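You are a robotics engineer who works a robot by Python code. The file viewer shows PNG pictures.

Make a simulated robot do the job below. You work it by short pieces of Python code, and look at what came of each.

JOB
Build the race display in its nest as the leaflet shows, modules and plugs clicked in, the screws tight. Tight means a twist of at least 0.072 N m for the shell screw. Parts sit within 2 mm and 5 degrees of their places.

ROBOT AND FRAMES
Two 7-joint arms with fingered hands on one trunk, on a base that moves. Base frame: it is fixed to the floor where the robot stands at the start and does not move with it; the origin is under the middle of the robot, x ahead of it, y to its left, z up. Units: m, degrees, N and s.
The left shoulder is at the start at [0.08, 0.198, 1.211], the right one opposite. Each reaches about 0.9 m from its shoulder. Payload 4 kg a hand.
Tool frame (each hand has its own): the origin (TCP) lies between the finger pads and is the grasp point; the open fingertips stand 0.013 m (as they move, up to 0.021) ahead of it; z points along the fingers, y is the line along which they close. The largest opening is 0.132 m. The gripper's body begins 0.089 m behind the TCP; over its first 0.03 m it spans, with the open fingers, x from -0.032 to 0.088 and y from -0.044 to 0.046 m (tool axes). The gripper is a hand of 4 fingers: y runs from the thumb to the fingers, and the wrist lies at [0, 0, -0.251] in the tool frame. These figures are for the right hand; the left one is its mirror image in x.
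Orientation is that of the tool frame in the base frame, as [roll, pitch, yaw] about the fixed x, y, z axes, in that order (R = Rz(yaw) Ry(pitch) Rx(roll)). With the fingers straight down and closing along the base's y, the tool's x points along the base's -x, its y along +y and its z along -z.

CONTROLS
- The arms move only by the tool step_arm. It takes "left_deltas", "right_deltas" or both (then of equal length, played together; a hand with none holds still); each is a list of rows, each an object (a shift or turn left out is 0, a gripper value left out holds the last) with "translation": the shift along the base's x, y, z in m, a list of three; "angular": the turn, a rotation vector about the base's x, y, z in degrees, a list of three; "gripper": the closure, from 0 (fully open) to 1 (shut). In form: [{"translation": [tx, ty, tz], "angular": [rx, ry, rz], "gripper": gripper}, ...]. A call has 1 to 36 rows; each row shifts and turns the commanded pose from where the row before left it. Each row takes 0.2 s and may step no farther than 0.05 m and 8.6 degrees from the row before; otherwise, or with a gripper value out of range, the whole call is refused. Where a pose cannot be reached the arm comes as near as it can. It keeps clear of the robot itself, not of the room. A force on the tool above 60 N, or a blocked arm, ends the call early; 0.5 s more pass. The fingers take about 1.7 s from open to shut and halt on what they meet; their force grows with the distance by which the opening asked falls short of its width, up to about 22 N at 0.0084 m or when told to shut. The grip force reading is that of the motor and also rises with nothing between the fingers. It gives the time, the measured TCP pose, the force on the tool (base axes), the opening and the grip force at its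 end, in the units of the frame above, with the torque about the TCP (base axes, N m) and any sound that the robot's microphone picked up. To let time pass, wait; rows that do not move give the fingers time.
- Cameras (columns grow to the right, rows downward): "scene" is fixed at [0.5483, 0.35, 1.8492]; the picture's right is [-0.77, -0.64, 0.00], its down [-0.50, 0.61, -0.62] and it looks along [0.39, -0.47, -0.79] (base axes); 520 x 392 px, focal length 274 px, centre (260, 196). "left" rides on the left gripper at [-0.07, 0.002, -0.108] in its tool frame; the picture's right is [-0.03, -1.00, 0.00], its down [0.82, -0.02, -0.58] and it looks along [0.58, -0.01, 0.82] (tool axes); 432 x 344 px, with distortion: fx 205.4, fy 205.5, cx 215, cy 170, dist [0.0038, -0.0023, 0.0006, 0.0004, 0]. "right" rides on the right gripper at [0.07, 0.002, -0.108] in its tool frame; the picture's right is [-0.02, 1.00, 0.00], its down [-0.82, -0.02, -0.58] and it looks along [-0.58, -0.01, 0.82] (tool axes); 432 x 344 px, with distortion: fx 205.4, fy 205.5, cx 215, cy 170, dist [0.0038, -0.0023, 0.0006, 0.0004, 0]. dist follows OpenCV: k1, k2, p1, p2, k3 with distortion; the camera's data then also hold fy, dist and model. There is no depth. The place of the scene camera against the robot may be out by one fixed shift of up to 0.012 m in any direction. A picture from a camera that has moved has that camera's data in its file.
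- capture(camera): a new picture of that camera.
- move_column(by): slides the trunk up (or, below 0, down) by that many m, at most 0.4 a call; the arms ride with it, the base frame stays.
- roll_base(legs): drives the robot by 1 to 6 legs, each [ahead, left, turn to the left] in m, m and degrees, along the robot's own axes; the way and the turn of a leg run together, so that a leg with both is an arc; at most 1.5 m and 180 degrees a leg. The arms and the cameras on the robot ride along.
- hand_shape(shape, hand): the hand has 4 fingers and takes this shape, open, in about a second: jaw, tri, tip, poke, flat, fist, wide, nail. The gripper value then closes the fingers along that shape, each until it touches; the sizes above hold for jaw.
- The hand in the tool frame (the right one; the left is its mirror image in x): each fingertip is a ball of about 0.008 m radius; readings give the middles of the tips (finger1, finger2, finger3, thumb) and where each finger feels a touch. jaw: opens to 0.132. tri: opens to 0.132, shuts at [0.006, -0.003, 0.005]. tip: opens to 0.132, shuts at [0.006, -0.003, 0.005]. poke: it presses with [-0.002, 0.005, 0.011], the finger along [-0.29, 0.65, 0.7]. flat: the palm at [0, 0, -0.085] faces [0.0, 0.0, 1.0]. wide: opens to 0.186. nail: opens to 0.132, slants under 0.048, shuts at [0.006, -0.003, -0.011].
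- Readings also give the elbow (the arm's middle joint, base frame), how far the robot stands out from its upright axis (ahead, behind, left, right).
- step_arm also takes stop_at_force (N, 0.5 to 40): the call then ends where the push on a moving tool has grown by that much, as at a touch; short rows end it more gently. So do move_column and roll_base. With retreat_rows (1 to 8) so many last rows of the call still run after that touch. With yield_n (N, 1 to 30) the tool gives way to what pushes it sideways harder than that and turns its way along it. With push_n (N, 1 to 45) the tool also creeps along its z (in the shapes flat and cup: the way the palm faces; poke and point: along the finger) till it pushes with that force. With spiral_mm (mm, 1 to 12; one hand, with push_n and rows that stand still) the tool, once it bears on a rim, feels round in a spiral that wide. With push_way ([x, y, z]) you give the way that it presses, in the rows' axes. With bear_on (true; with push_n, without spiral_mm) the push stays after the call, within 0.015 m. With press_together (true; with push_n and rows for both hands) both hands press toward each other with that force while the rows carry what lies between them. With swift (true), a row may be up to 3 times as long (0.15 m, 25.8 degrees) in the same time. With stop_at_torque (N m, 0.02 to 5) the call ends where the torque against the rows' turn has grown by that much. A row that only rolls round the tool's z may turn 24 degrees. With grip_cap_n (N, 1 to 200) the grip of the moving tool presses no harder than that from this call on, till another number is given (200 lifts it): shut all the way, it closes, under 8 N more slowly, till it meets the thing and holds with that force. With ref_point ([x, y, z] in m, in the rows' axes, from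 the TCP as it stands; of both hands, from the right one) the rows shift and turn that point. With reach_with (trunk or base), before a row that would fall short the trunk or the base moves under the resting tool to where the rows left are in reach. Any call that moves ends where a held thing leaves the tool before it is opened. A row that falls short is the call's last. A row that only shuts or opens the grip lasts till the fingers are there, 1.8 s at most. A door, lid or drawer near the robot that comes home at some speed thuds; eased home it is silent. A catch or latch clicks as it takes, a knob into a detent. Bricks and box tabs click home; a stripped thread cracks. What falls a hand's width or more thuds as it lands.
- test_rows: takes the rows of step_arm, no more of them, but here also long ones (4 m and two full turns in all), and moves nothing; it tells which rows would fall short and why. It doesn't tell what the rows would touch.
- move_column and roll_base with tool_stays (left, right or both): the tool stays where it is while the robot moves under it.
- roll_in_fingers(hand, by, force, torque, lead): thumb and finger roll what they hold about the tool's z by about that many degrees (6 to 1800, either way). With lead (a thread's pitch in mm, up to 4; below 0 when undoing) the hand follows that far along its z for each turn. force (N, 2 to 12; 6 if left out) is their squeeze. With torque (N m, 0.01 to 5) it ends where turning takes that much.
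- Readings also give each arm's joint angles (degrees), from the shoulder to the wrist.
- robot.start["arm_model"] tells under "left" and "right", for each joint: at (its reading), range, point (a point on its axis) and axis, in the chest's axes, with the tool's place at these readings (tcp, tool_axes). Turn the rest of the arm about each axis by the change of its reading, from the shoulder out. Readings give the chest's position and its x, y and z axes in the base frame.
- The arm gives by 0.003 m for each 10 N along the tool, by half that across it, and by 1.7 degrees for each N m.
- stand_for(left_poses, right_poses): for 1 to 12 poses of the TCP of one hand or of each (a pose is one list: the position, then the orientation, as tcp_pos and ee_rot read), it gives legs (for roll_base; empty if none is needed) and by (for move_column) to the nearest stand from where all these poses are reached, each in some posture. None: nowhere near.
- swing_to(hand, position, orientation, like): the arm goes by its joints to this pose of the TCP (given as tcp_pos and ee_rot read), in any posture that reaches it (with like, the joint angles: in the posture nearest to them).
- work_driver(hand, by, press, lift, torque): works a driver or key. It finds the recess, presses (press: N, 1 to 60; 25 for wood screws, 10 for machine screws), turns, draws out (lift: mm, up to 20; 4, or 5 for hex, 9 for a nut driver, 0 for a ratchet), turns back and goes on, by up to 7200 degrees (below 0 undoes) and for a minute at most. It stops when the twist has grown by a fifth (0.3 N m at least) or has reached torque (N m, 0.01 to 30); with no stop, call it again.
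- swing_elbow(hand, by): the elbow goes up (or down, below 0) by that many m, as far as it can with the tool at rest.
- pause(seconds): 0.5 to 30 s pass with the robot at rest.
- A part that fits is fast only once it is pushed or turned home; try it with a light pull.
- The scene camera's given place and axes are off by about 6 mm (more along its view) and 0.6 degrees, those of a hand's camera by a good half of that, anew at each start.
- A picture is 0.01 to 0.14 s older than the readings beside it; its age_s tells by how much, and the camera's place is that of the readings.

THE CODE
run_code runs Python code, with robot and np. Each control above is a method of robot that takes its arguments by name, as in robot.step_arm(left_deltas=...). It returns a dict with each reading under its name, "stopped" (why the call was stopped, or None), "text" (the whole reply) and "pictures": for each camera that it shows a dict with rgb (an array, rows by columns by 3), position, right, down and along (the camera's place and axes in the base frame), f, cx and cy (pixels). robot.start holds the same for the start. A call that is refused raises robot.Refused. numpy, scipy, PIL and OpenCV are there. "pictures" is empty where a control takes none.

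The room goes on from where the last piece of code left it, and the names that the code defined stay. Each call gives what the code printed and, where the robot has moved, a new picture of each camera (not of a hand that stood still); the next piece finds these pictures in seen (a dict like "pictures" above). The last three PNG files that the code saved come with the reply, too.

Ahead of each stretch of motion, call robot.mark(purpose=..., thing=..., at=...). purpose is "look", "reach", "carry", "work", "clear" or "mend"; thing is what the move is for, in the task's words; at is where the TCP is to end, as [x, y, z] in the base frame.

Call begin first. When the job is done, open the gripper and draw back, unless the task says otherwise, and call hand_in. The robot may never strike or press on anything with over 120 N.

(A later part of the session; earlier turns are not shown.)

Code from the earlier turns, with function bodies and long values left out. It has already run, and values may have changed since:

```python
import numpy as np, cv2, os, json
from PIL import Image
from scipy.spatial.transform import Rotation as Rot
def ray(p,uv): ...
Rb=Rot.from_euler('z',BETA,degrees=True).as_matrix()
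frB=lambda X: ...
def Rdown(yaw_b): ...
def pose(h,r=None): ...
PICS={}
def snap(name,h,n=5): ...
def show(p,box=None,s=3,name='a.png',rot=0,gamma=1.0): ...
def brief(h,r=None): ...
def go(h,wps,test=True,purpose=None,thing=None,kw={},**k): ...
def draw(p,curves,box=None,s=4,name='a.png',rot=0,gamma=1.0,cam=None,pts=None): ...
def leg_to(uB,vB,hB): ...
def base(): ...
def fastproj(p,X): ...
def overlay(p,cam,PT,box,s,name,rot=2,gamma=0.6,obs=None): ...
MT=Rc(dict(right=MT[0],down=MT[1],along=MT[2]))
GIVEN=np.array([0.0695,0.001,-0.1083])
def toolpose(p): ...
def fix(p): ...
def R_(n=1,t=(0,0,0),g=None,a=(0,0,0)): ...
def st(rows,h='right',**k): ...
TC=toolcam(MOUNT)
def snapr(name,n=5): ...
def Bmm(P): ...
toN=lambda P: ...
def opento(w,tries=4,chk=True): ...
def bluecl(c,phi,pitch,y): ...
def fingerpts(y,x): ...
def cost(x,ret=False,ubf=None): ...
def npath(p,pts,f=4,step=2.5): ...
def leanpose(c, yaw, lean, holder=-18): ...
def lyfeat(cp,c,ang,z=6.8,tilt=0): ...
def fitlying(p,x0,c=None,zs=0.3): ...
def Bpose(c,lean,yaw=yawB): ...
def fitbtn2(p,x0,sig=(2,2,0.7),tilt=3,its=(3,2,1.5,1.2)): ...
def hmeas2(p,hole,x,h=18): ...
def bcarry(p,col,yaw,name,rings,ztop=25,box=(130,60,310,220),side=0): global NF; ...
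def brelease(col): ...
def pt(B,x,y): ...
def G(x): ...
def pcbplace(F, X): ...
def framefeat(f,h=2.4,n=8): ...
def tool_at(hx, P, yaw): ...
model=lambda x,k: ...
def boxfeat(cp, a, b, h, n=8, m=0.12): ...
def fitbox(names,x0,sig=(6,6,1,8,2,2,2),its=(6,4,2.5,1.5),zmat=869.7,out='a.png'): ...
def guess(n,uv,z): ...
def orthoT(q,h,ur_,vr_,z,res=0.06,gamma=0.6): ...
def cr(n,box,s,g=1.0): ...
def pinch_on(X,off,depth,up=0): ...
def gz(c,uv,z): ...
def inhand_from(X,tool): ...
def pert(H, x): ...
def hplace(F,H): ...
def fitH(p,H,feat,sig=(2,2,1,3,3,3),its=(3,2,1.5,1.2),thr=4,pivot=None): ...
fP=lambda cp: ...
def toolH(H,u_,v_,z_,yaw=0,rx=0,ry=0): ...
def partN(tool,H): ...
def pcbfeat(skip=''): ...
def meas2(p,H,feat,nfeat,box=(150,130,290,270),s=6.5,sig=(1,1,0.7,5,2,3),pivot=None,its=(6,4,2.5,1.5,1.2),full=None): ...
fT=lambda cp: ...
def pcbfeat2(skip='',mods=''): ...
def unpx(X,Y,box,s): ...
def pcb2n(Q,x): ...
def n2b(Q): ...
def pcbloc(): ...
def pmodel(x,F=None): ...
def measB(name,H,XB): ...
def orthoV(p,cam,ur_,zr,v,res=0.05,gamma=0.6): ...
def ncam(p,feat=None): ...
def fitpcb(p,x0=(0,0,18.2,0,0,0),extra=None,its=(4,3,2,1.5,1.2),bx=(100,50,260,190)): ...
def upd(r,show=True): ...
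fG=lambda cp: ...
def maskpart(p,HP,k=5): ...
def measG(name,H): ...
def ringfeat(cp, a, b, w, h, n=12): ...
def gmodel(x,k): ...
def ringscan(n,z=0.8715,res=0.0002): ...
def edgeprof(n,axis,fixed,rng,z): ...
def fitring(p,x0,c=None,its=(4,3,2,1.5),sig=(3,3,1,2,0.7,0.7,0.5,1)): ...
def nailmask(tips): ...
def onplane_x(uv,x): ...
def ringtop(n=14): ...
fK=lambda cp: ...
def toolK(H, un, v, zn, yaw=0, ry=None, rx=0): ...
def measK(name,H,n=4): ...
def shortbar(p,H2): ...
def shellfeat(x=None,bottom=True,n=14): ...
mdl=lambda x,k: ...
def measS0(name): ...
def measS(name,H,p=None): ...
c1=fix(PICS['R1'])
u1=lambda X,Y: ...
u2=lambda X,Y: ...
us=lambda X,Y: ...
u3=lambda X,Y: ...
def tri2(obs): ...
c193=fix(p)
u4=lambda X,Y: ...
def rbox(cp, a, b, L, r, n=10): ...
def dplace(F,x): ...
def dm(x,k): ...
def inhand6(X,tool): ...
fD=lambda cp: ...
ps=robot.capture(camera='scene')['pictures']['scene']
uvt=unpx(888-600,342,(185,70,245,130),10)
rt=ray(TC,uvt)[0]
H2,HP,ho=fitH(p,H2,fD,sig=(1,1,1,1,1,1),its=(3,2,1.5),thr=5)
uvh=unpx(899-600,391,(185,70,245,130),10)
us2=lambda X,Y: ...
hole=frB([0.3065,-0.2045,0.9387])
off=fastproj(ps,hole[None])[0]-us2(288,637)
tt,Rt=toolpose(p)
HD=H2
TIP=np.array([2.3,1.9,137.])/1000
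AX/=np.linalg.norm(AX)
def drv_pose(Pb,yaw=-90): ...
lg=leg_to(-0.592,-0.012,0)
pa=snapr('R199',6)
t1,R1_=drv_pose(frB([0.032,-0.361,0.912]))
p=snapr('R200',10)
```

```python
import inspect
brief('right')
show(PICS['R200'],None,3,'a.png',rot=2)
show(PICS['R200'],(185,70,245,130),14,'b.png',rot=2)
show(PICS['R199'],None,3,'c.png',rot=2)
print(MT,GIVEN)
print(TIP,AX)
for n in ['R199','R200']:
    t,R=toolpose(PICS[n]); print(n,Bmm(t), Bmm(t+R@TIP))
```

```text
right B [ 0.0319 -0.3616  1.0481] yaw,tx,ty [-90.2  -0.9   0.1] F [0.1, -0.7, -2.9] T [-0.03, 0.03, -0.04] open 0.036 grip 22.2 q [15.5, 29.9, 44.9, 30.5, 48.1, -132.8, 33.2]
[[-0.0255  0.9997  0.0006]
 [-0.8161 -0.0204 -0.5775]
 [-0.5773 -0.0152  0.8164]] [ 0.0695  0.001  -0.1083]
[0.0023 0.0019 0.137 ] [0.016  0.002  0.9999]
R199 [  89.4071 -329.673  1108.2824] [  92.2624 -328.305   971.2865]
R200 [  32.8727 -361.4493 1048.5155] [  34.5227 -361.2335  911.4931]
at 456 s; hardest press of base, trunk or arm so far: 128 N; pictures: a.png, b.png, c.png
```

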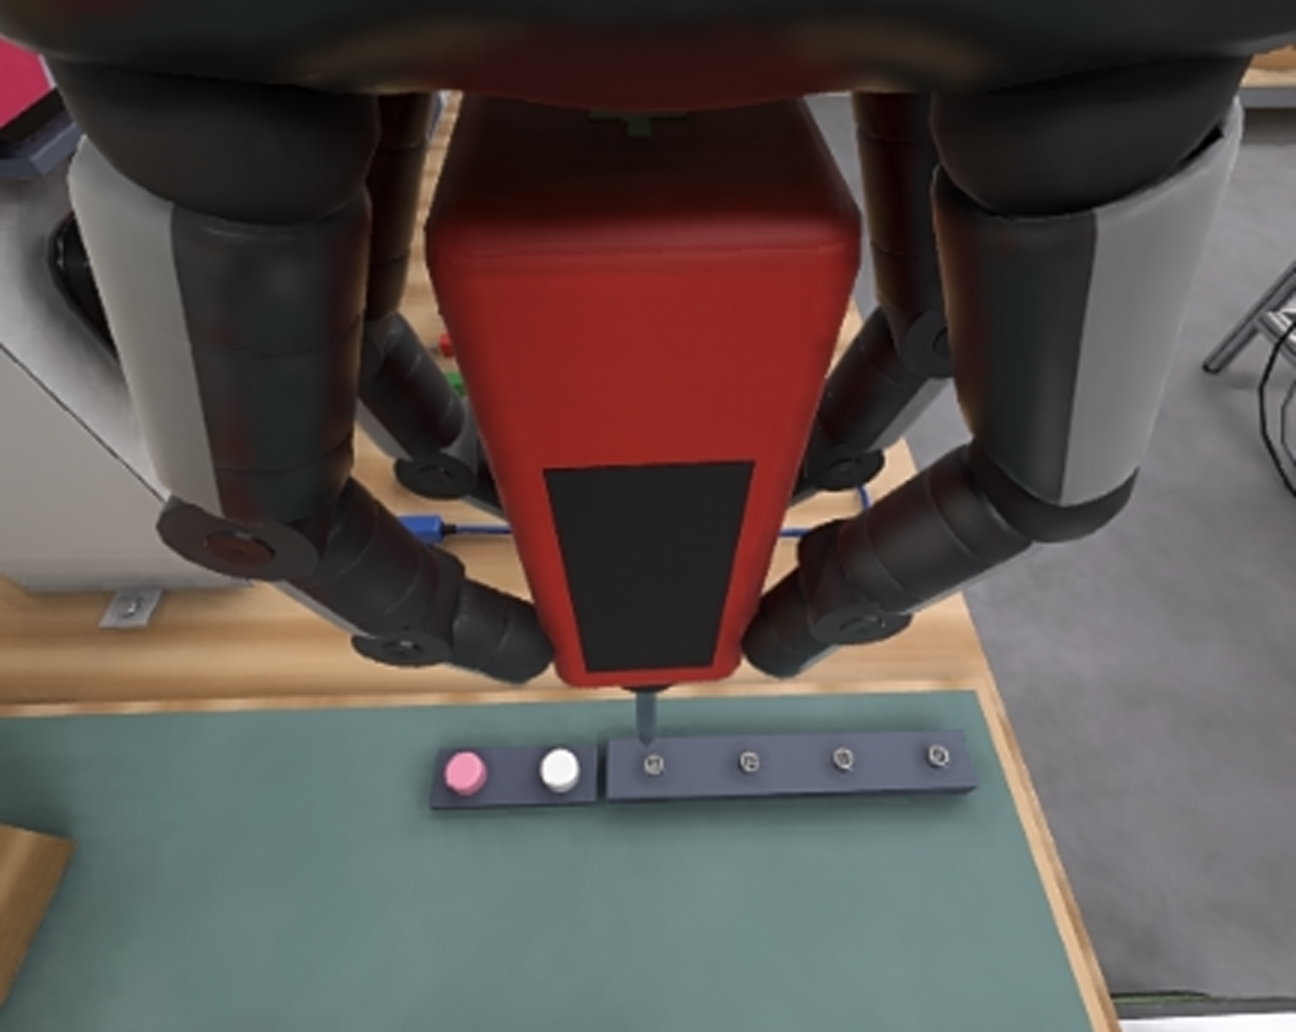

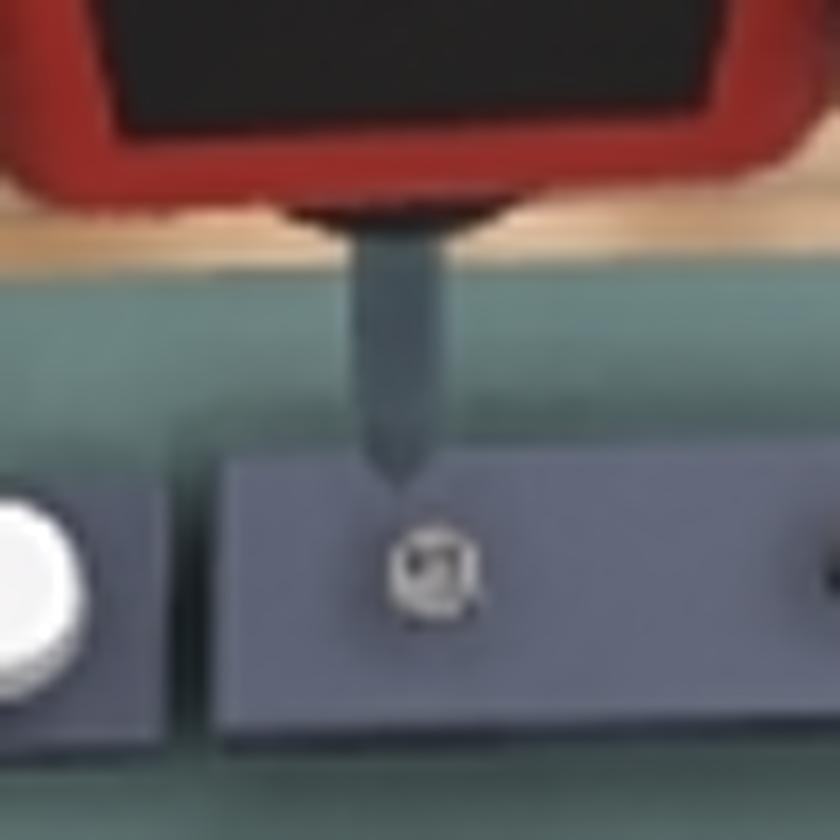

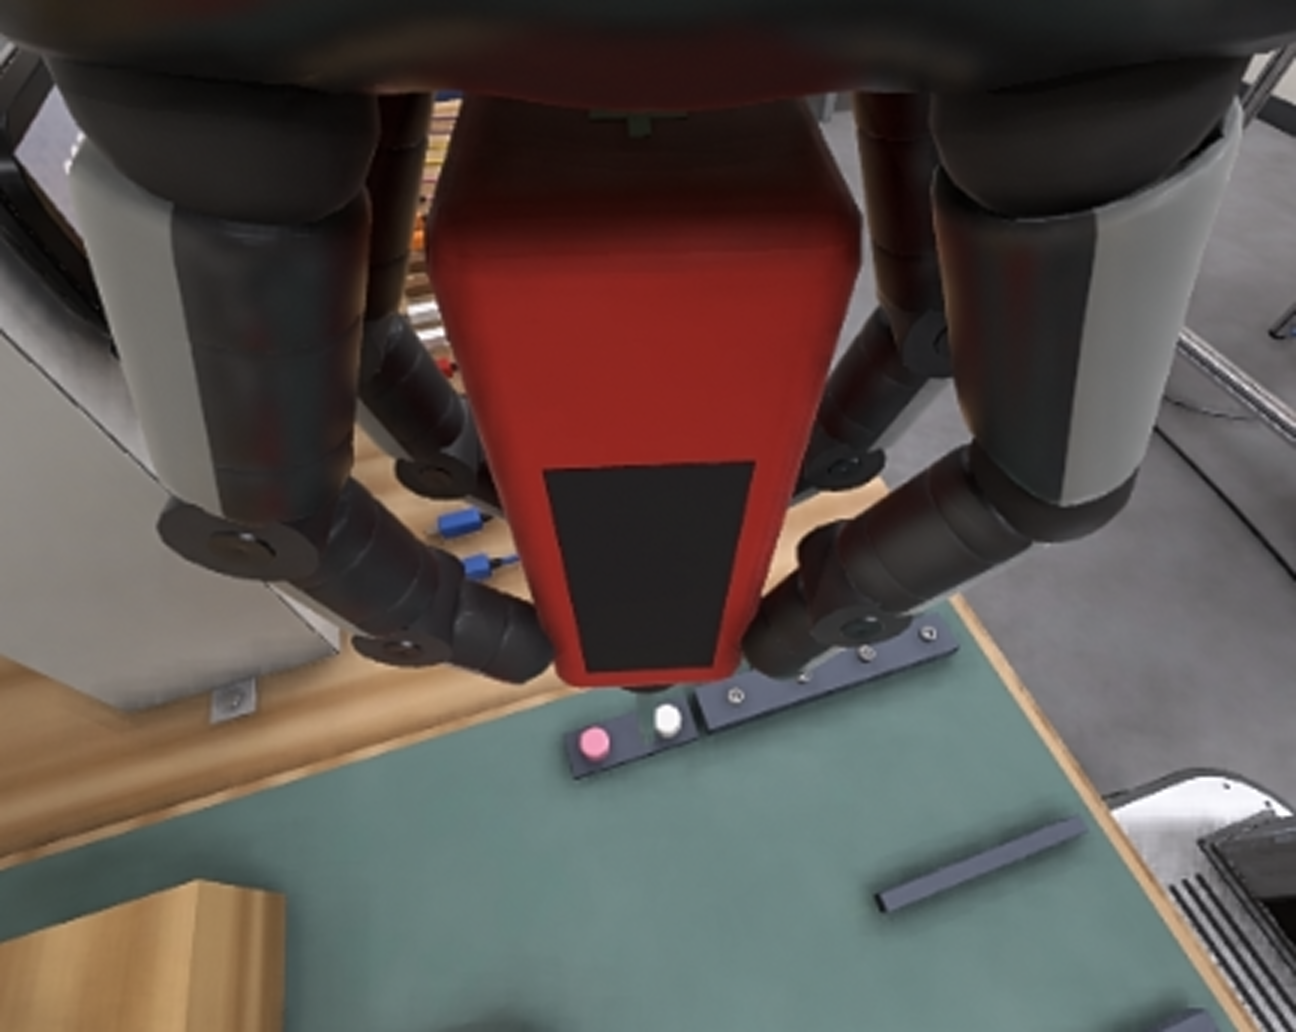

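```python
ims=[]
for n in ['R2','R3','R4','R5','L2','L3']:
    a=PICS[n].get('rgbf',PICS[n]['rgb']).astype(np.uint8); ims.append(a)
Image.fromarray(np.vstack([np.hstack(ims[:3]),np.hstack(ims[3:])])).save('a.png')
```

```text
at 456 s; hardest press of base, trunk or arm so far: 128 N; pictures: a.png
```

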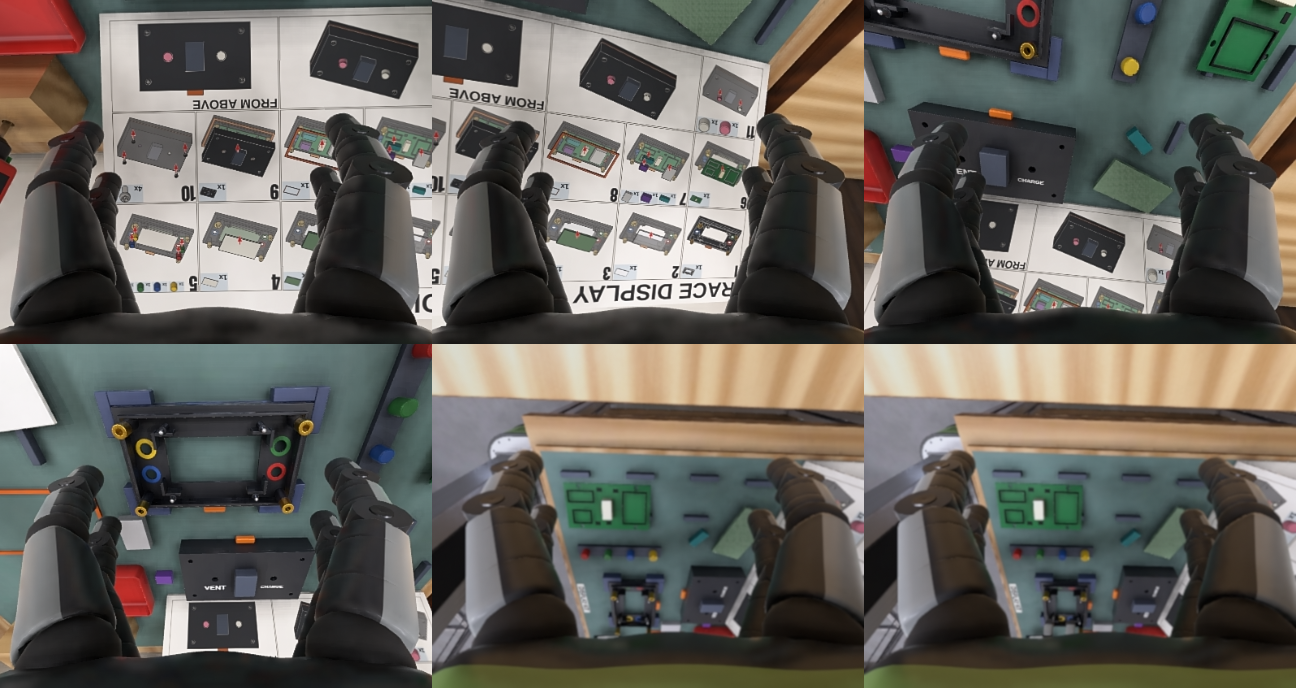

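```python
show(PICS['R2'],(95,5,285,215),6,'a.png',rot=2)
show(PICS['R3'],(240,45,345,150),9,'b.png',rot=2)
```

```text
at 456 s; hardest press of base, trunk or arm so far: 128 N; pictures: a.png, b.png
```

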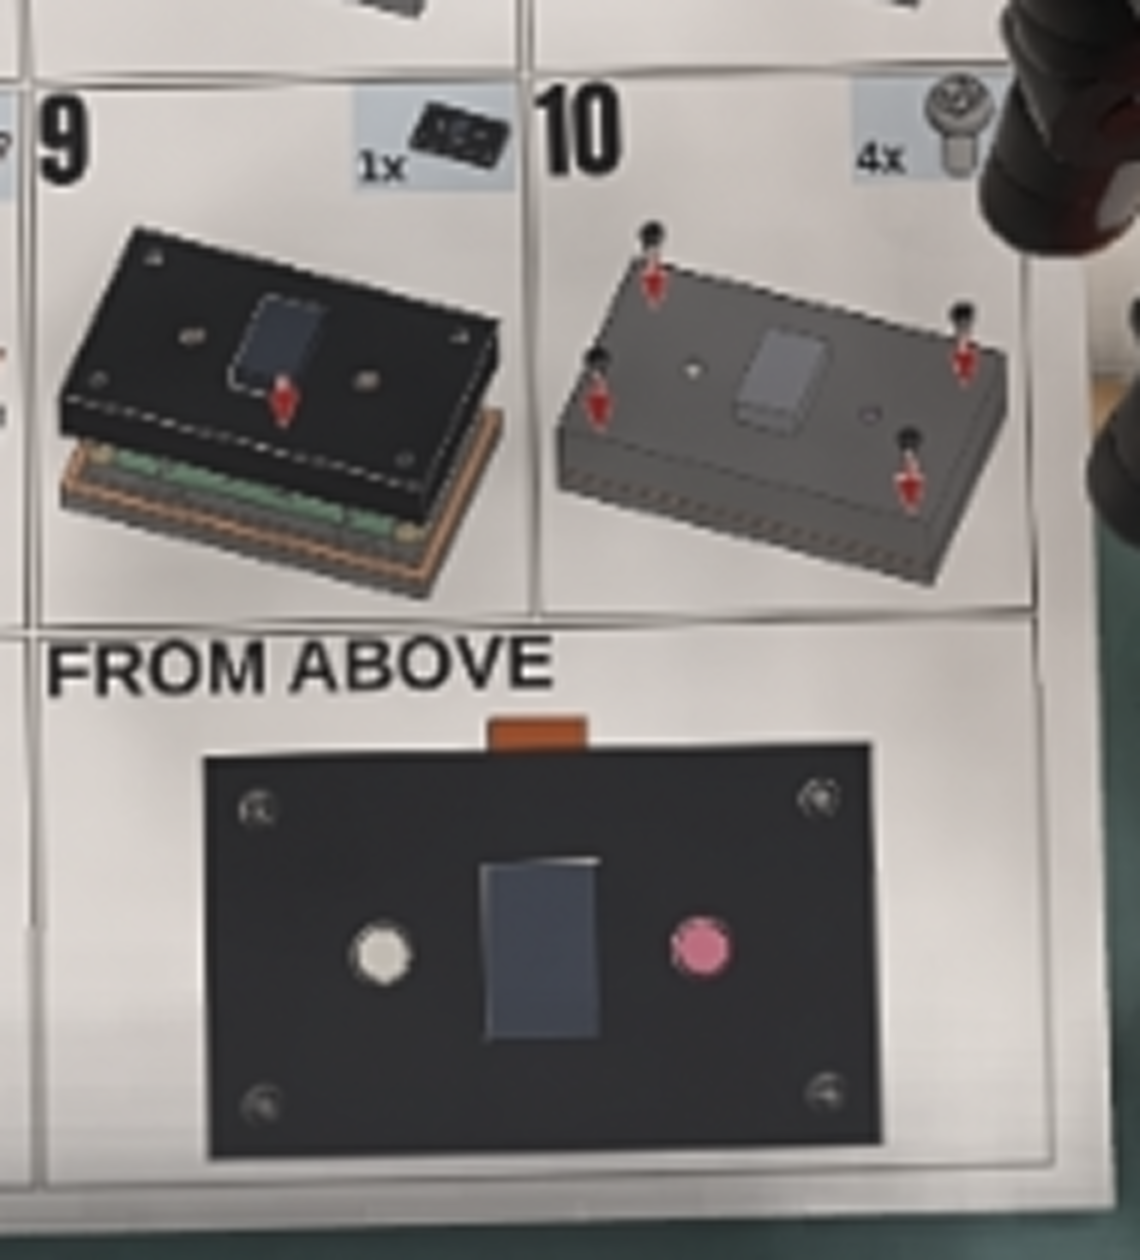

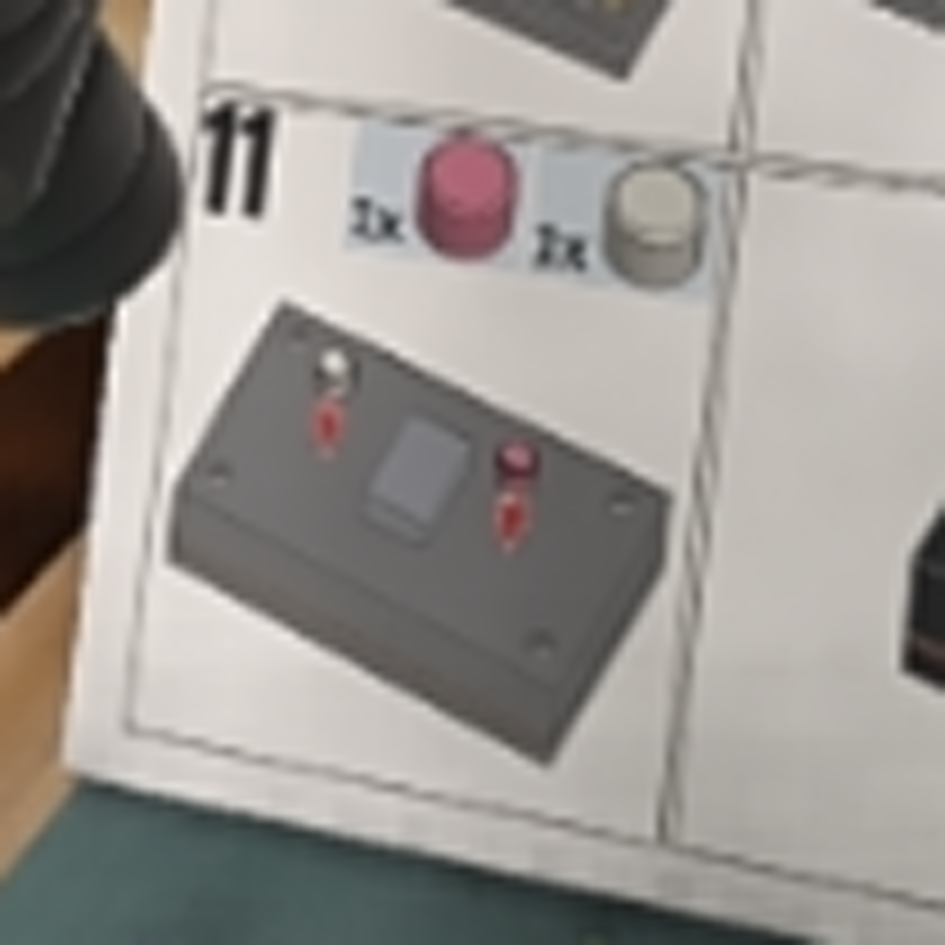

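```python
def blob(p,uv,r=5,sign=1,thr=0.35):
    a=p.get('rgbf',p['rgb']).astype(float); 
    x0,y0=int(round(uv[0])),int(round(uv[1]))
    w=a[y0-r:y0+r+1,x0-r:x0+r+1]
    g=w[...,0]-0.75*w[...,2]   # grey vs blue holder
    bg=np.median(np.r_[g[0],g[-1],g[:,0],g[:,-1]])
    m=np.clip((g-bg)/max(1e-6,(np.percentile(g,92)-bg)),0,1); m[m<0.15]=0
    yy,xx=np.mgrid[y0-r:y0+r+1,x0-r:x0+r+1]
    return np.array([(m*xx).sum()/m.sum(),(m*yy).sum()/m.sum()]),m.sum()
full=(0,0,432,344)
S200=[(653,765),(749,762),(843,759),(938,756)]
S199=[(736,695),(803,677),(867,653),(929,633)]
c200=fix(PICS['R200']); c199=fix(PICS['R199'])
for a,b in zip(S200,S199):
    ua,na=blob(PICS['R200'],unpx(*a,full,3)); ub_,nb=blob(PICS['R199'],unpx(*b,full,3),r=4)
    print(ua.round(2),round(na,1),ub_.round(2),round(nb,1),tri2([(c200,ua),(c199,ub_)]),guess('R200',ua,0.885).round(1))
show(PICS['R200'],(100,70,300,110),7,'a.png',rot=2)
show(PICS['R199'],(105,80,255,145),9,'b.png',rot=2)
```

```text
[213.42  88.64] 34.3 [186.5  111.82] 21.5 (array([  32. , -361.3,  881.8]), [0.4, 0.3]) [  32. -360.  885.]
[181.57  89.93] 32.3 [162.91 119.26] 22.4 (array([  -7.3, -358.7,  891.1]), [0.0, 0.0]) [  -8.2 -360.3  885. ]
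[150.37  90.94] 36.0 [142.64 126.1 ] 20.6 (array([ -48. , -360.7,  884.4]), [0.2, 0.2]) [ -47.8 -360.3  885. ]
[118.63  91.81] 32.7 [121.82 132.67] 16.6 (array([ -88.8, -360.7,  883.5]), [0.2, 0.1]) [ -88.2 -360.1  885. ]
at 456 s; hardest press of base, trunk or arm so far: 128 N; pictures: a.png, b.png
```

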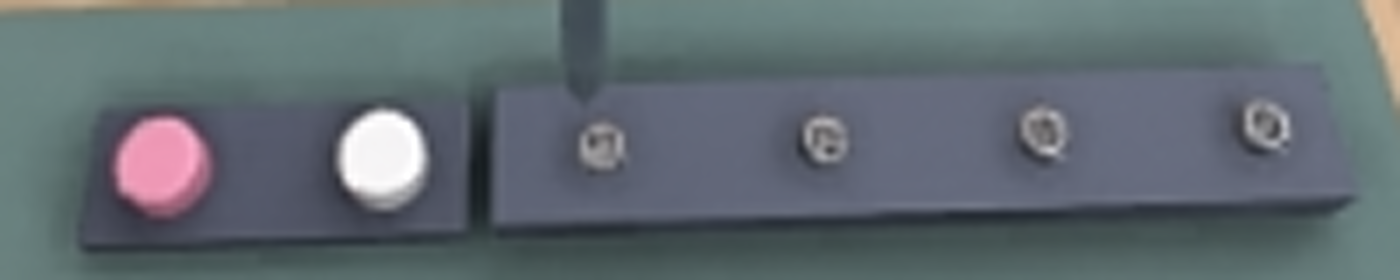

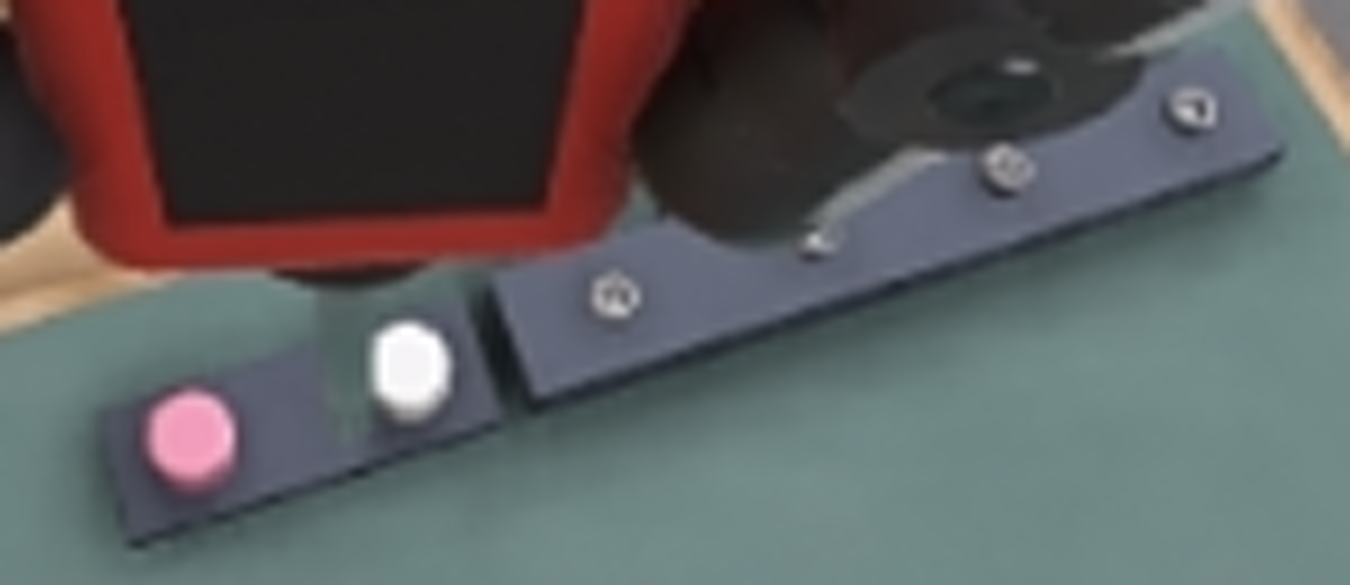

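```python
p=PICS['R200']; t,R=toolpose(p)
uvt_obs=unpx(398,492,(185,70,245,130),14)
print(uvt_obs, fastproj(c200,(t+R@TIP)[None]))
tipB=Bmm(t+R@TIP); d=np.array([32.0,-360.1,892.5])-tipB; print(d)
at=pose('right')[0]+Rb@d/1000
robot.mark(purpose='reach',thing='shell screw',at=[float(x) for x in at])
rows=R_(1,[d[0]*0.6e-3,d[1]*0.6e-3,d[2]*0.3e-3])+R_(1,[d[0]*0.4e-3,d[1]*0.4e-3,d[2]*0.4e-3])+R_(1,[0,0,d[2]*0.3e-3])
st(rows,stop_at_force=3)
p=snapr('R201'); t,R=toolpose(p); print('tip',Bmm(t+R@TIP))
show(p,(185,70,245,130),14,'b.png',rot=2)
```

```text
[216.0357  94.3214] [[215.573   95.8019]]
[ -2.5227   1.1335 -18.9931]
right B [ 0.0303 -0.3608  1.03  ] yaw,tx,ty [-90.2  -0.9   0.1] F [-0.3, -0.3, -3.1] T [-0.03, -0.01, 0.0] open 0.036 grip 21.9 q [15.5, 28.8, 43.1, 31.8, 46.2, -130.0, 31.4]
  > right_touch: [[0.0175, 0.0217, 0.0057], [-0.018, 0.0232, 0.0047], [-0.0183, -0.0185, 0.0053], [0.0174, -0.0195, 0.0049]]
  > right joints allow a turn about the tool's z of: [150.0, -210.0]
  > hardest press of base, trunk or arm so far: 128 N
  > stops so far: 3
  tips [[0.0175, 0.0275, 0.0046], [-0.0174, 0.0278, 0.0055], [-0.0185, -0.0224, 0.0051], [0.0194, -0.0237, 0.0048]]
tip [  32.6752 -360.8153  892.8894]
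at 458 s; hardest press of base, trunk or arm so far: 128 N; pictures: scene, right, b.png
```

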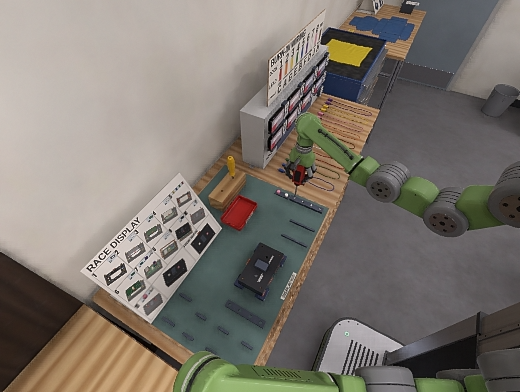

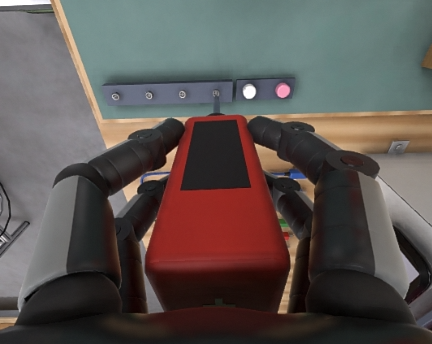

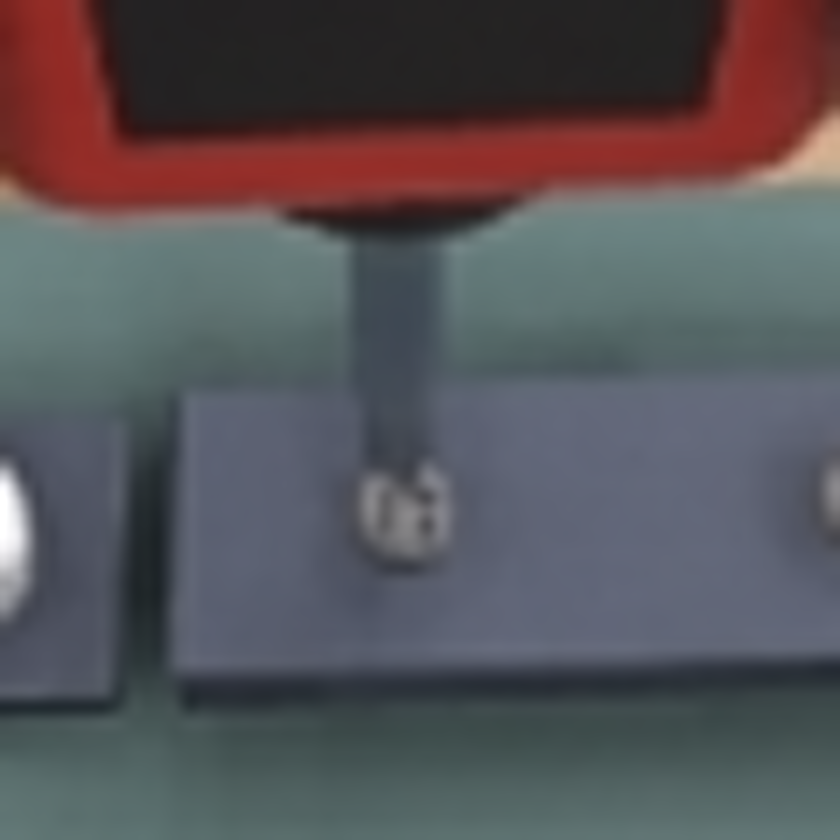

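```python
p=PICS['R201']; t,R=toolpose(p)
for uv in [unpx(405,514,(185,70,245,130),14)]+[blob(p,u_)[0] for u_ in [(182,94),(149,95.5),(116,96.5)]]:
    print(np.round(uv,2),guess('R201',uv,0.885).round(1))
print('tip',Bmm(t+R@TIP))
print(robot.work_driver.__doc__)
```

```text
[215.54  92.75] [  32.7 -359.6  885. ]
[182.14  94.07] [  -7.  -359.8  885. ]
[148.65  95.39] [ -47.  -360.1  885. ]
[115.25  96.62] [ -87.2 -360.3  885. ]
tip [  32.6752 -360.8153  892.8894]
None
at 458 s; hardest press of base, trunk or arm so far: 128 N; pictures: none, as the robot has not moved
```

```python
robot.mark(purpose='reach',thing='shell screw',at=[float(x) for x in pose('right')[0]+np.array([0,0,-0.009])])
def wd(**k):
    r=upd(robot.work_driver(hand='right',**k)); brief('right')
    known=('time','left_','right_','trunk','robot x','stands','chest')
    for l in r['text'].split('\n'):
        if not l.startswith(known) or 'touch' in l or 'mean' in l: print('  >',l)
    return r
r=wd(by=360,press=6,lift=20)
p=snapr('R202'); t,R=toolpose(p); print('tip',Bmm(t+R@TIP))
show(p,(185,70,245,130),14,'b.png',rot=2)
```

```text
STOPPED: the bit has found no recess
right B [ 0.0299 -0.3586  1.0242] yaw,tx,ty [-155.9   -0.1    0.3] F [-0.2, 0.7, -3.4] T [-0.01, -0.03, 0.0] open 0.036 grip 21.4 q [15.4, 28.4, 54.0, 15.2, 41.1, -120.7, 91.7]
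  > right_touch: [[0.0179, 0.0214, 0.0051], [-0.0161, 0.0249, 0.0049], [-0.0182, -0.017, 0.0033], [0.016, -0.0199, 0.0052]]
  > hardest press of base, trunk or arm so far: 128 N
  > stops so far: 3
  > turned: 0.0
  > stopped: the bit has found no recess
tip [  33.1366 -360.4057  887.398 ]
at 551 s; hardest press of base, trunk or arm so far: 128 N; pictures: scene, right, b.png
```

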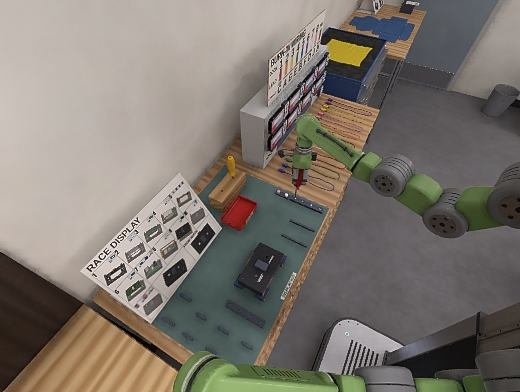

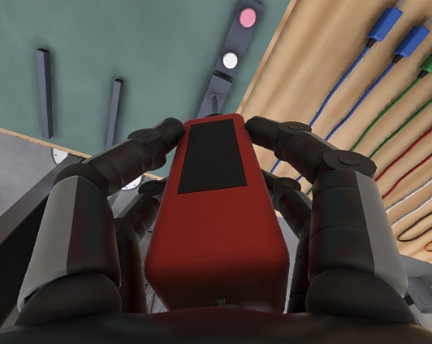

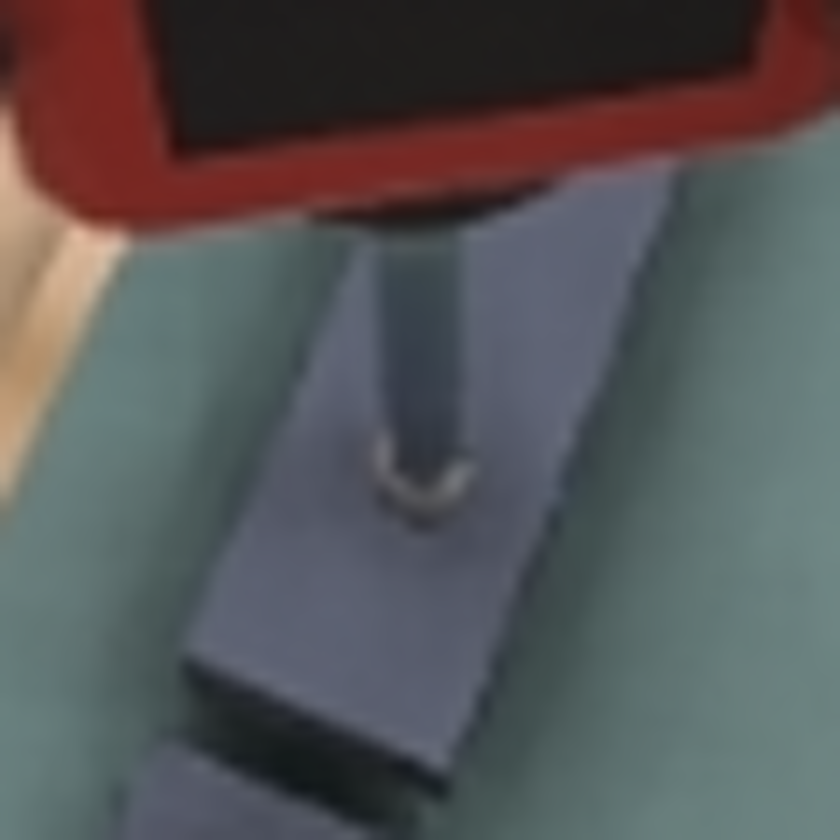

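```python
print(r['text'])
show(PICS['R202'],None,3,'a.png',rot=2,gamma=0.7)
S=snap('S202','scene',5); show(S,(250,130,350,230),10,'c.png')
print(HD)
```

```text
time: 551.4
left_tcp_pos: [0.6284, 0.3865, 1.121]
left_ee_rot: [179.8, 0.4, -79.1]
left_contact_force: [-0.4, -0.3, 0.1]
left_wrist_torque: [-0.02, -0.02, -0.01]
left_opening: 0.1318
left_grip_force: 0.0
left_shape: jaw
left_fingertips: [[-0.0179, 0.074, 0.0052], [0.0183, 0.0741, 0.0048], [0.0185, -0.0741, 0.0052], [-0.0176, -0.0735, 0.005]]
left_joint angles: [26.4, -5.3, 95.2, 25.6, 113.8, 154.6, -92.4]
left_elbow: [0.3948, 0.2084, 1.279]
right_tcp_pos: [0.9084, -0.3161, 1.0242]
right_ee_rot: [-180.0, 0.3, 35.2]
right_contact_force: [-0.2, 0.7, -3.4]
right_wrist_torque: [-0.01, -0.03, 0.0]
right_opening: 0.036
right_grip_force: 21.4
right_shape: jaw
right_fingertips: [[0.0177, 0.0254, 0.005], [-0.0174, 0.0278, 0.0055], [-0.0176, -0.0219, 0.0049], [0.0194, -0.0237, 0.0048]]
right_touch: [[0.0179, 0.0214, 0.0051], [-0.0161, 0.0249, 0.0049], [-0.0182, -0.017, 0.0033], [0.016, -0.0199, 0.0052]]
right_joint angles: [15.4, 28.4, 54.0, 15.2, 41.1, -120.7, 91.7]
right_elbow: [0.5994, -0.292, 1.2736]
trunk travel left (down, up): [-0.817, 0.023]
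robot x, y, heading: [0.2331, -0.0923, 11.0]
stands out: [0.713, 0.275, 0.49, 0.417]
chest position: [0.2383, -0.0933, 1.4073]
chest axes: [[0.9818, 0.19, -0.0032], [-0.19, 0.9818, 0.0002], [0.0032, 0.0005, 1.0]]
hardest press of base, trunk or arm so far: 128 N
stops so far: 3
turned: 0.0
stopped: the bit has found no recess
(array([-0.0012,  0.0018, -0.078 ]), array([[ 0.0254,  0.9995, -0.0205],
       [ 0.9997, -0.0254,  0.0001],
       [-0.0004, -0.0205, -0.9998]]))
at 551 s; hardest press of base, trunk or arm so far: 128 N; pictures: a.png, c.png
```

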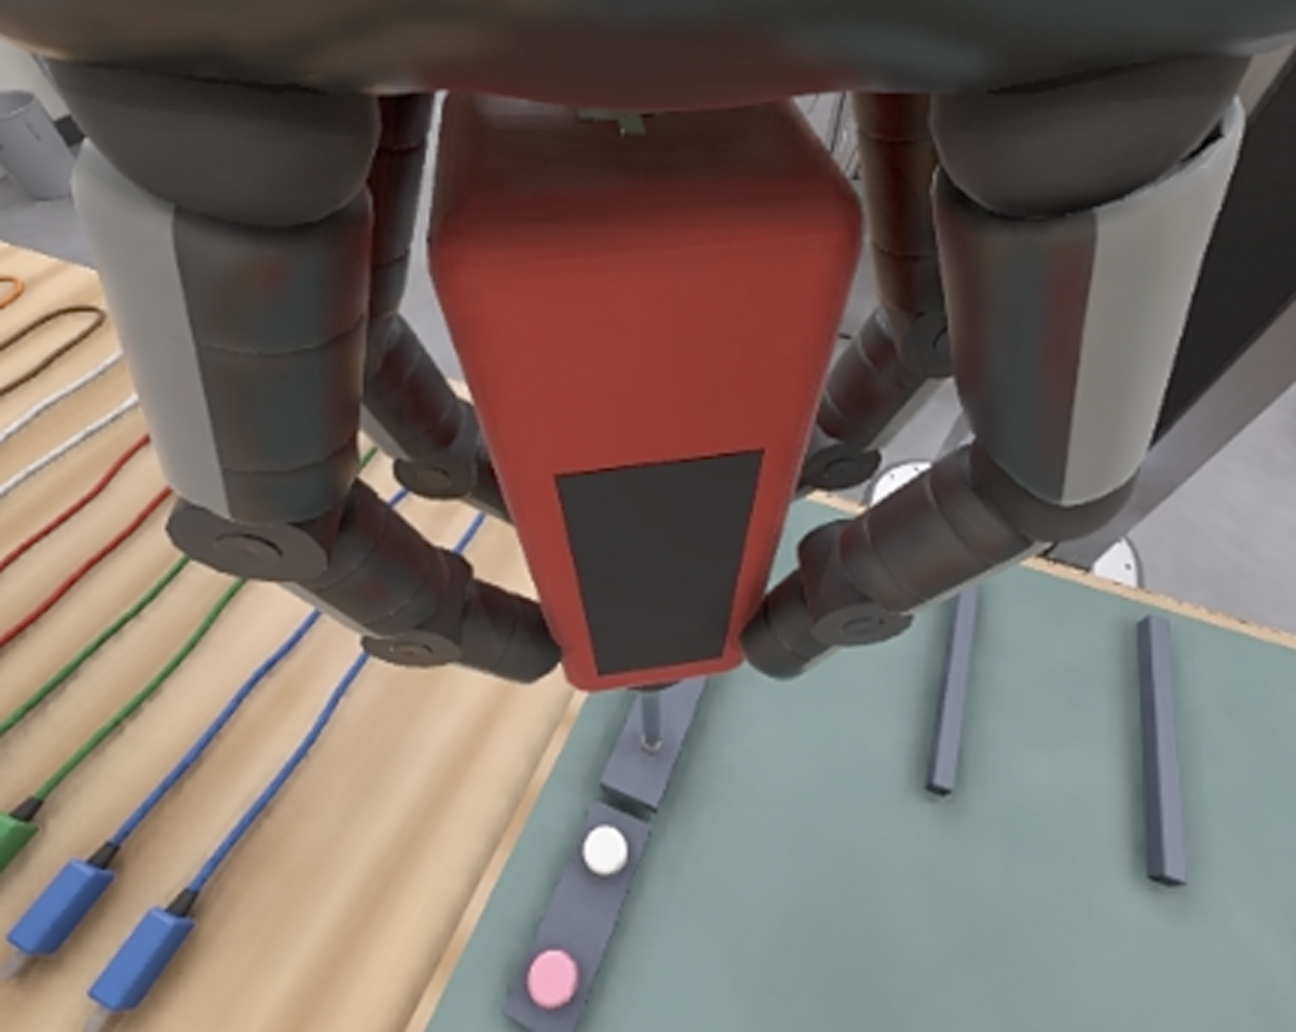

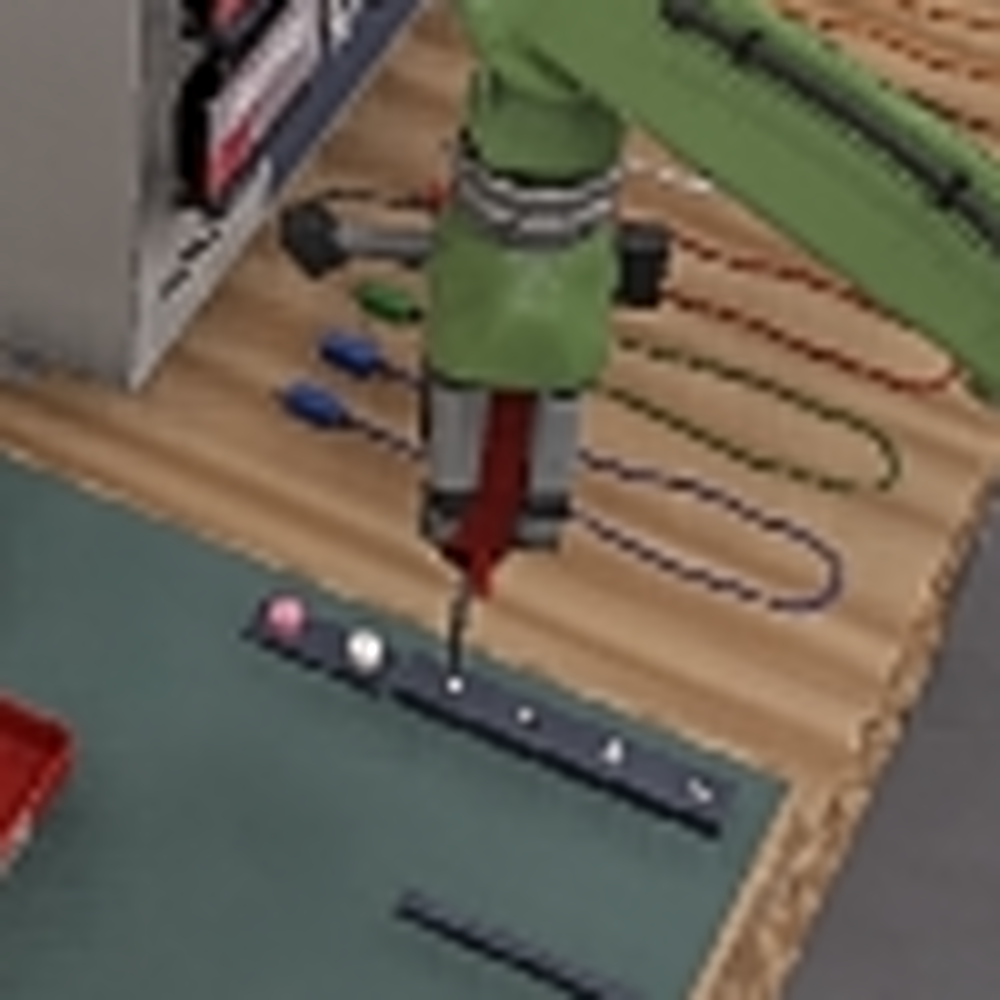

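```python
p=snapr('R203',12); t,R=toolpose(p); c=fix(p)
box=(200,78,230,108); s=30
show(p,box,s,'a.png',rot=2,gamma=0.6)
H2,F2_,o=fitH(p,HD,fD,sig=(3,3,2,6,6,8),its=(6,4,3,2,1.5,1.2))
print(H2)
for nm,XY in (('white',(605,850)),('pink',(553,977))):
    print(nm,guess('R203',unpx(*XY,full,3),0.885))
for nm,XY in (('white',(559,769)),('pink',(465,772))):
    print(nm,guess('R200',unpx(*XY,full,3),0.885))
```

```text
view 0 n 13 / 44 med px 0.07
in-hand change [ 0.89 -0.    0.08 -0.28  0.8   5.48] sd [0.32 1.22 0.21 0.77 0.41 0.98]
(array([-0.0012,  0.0026, -0.0781]), array([[ 0.121 ,  0.9925, -0.0146],
       [ 0.9926, -0.1208,  0.0136],
       [ 0.0118, -0.0162, -0.9998]]))
white [  72.5392 -360.2598  885.    ]
pink [ 111.725  -360.4354  885.    ]
white [  71.5801 -359.2776  885.    ]
pink [ 110.6364 -359.3118  885.    ]
at 551 s; hardest press of base, trunk or arm so far: 128 N; pictures: a.png
```

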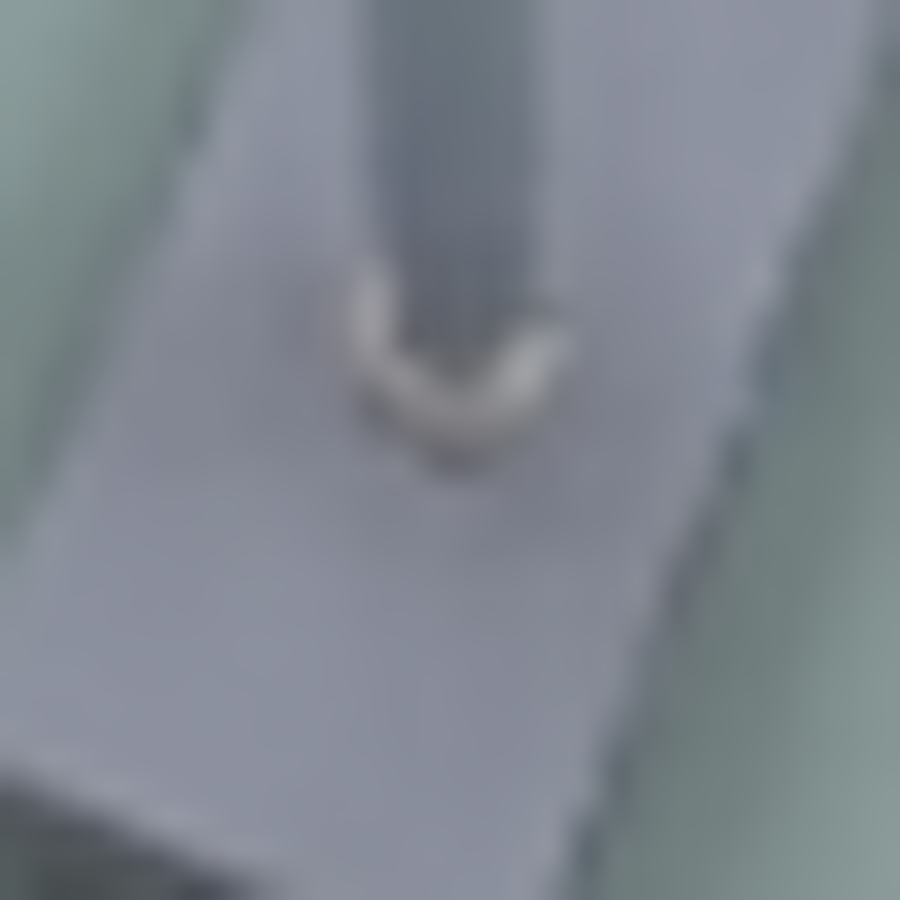

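```python
uvs_=unpx(452,337,box,s); uva=unpx(450,388,box,s)
print(uvs_,uva,guess('R203',uvs_,0.885),guess('R203',uva,0.885))
Ht=HD[1].T@(TIP-HD[0]); print('tip in driver',Ht*1000)
TIP2=H2[0]+H2[1]@Ht; print('TIP2',TIP2*1000,Bmm(t+R@TIP2),fastproj(c,(t+R@TIP2)[None]))
print(Bmm(c['position']))
overlay(p,TC,F2_,(130,100,300,320),5,'a.png',obs=o)
```

```text
[214.4167  96.25  ] [214.4833  94.55  ] [  31.5374 -359.6243  885.    ] [  33.3551 -358.959   885.    ]
tip in driver [   0.1449   -0.9324 -215.0539]
TIP2 [  1.0702  -0.0308 136.9229] [  31.2276 -359.1426  887.4813] [[213.9362  96.9564]]
[  95.2147 -332.7387 1130.7211]
at 551 s; hardest press of base, trunk or arm so far: 128 N; pictures: a.png
```

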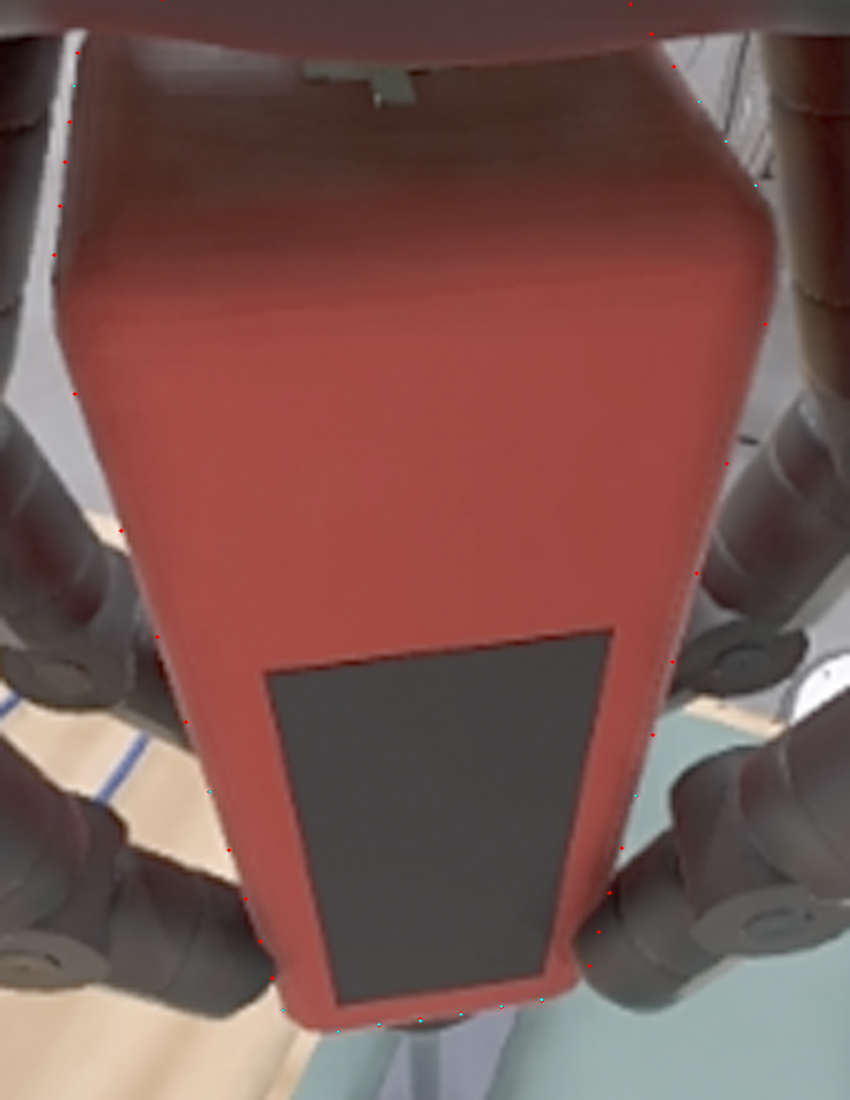

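```python
robot.mark(purpose='carry',thing='shell screw',at=[float(x) for x in pose('right')[0]+np.array([0,0,0.018])])
st(R_(2,[0,0,0.002])+R_(2,[0,0,0.004])+R_(1,[0,0,0.006]),stop_at_force=4)
p=snapr('R204',8); t,R=toolpose(p); print('tip',Bmm(t+R@TIP2))
show(p,(185,70,245,130),14,'b.png',rot=2,gamma=0.7)
S=snap('S204','scene',5); show(S,(270,170,330,215),16,'c.png')
```

```text
right B [ 0.0297 -0.3587  1.043 ] yaw,tx,ty [-155.9   -0.1    0.3] F [0.7, -0.5, -3.3] T [0.0, 0.01, 0.02] open 0.036 grip 22.2 q [15.5, 28.7, 56.2, 15.2, 43.5, -124.7, 94.0]
  > right_touch: [[0.0188, 0.021, 0.0047], [-0.016, 0.0252, 0.004], [-0.0182, -0.0173, 0.0036], [0.0165, -0.0197, 0.0057]]
  > right joints allow a turn about the tool's z of: [80.0, -280.0]
  > hardest press of base, trunk or arm so far: 128 N
  > stops so far: 3
  tips [[0.0177, 0.0254, 0.005], [-0.0174, 0.0278, 0.0055], [-0.0176, -0.0219, 0.0049], [0.0194, -0.0237, 0.0048]]
tip [  30.3552 -359.4357  906.1463]
at 553 s; hardest press of base, trunk or arm so far: 128 N; pictures: scene, right, b.png, c.png
```

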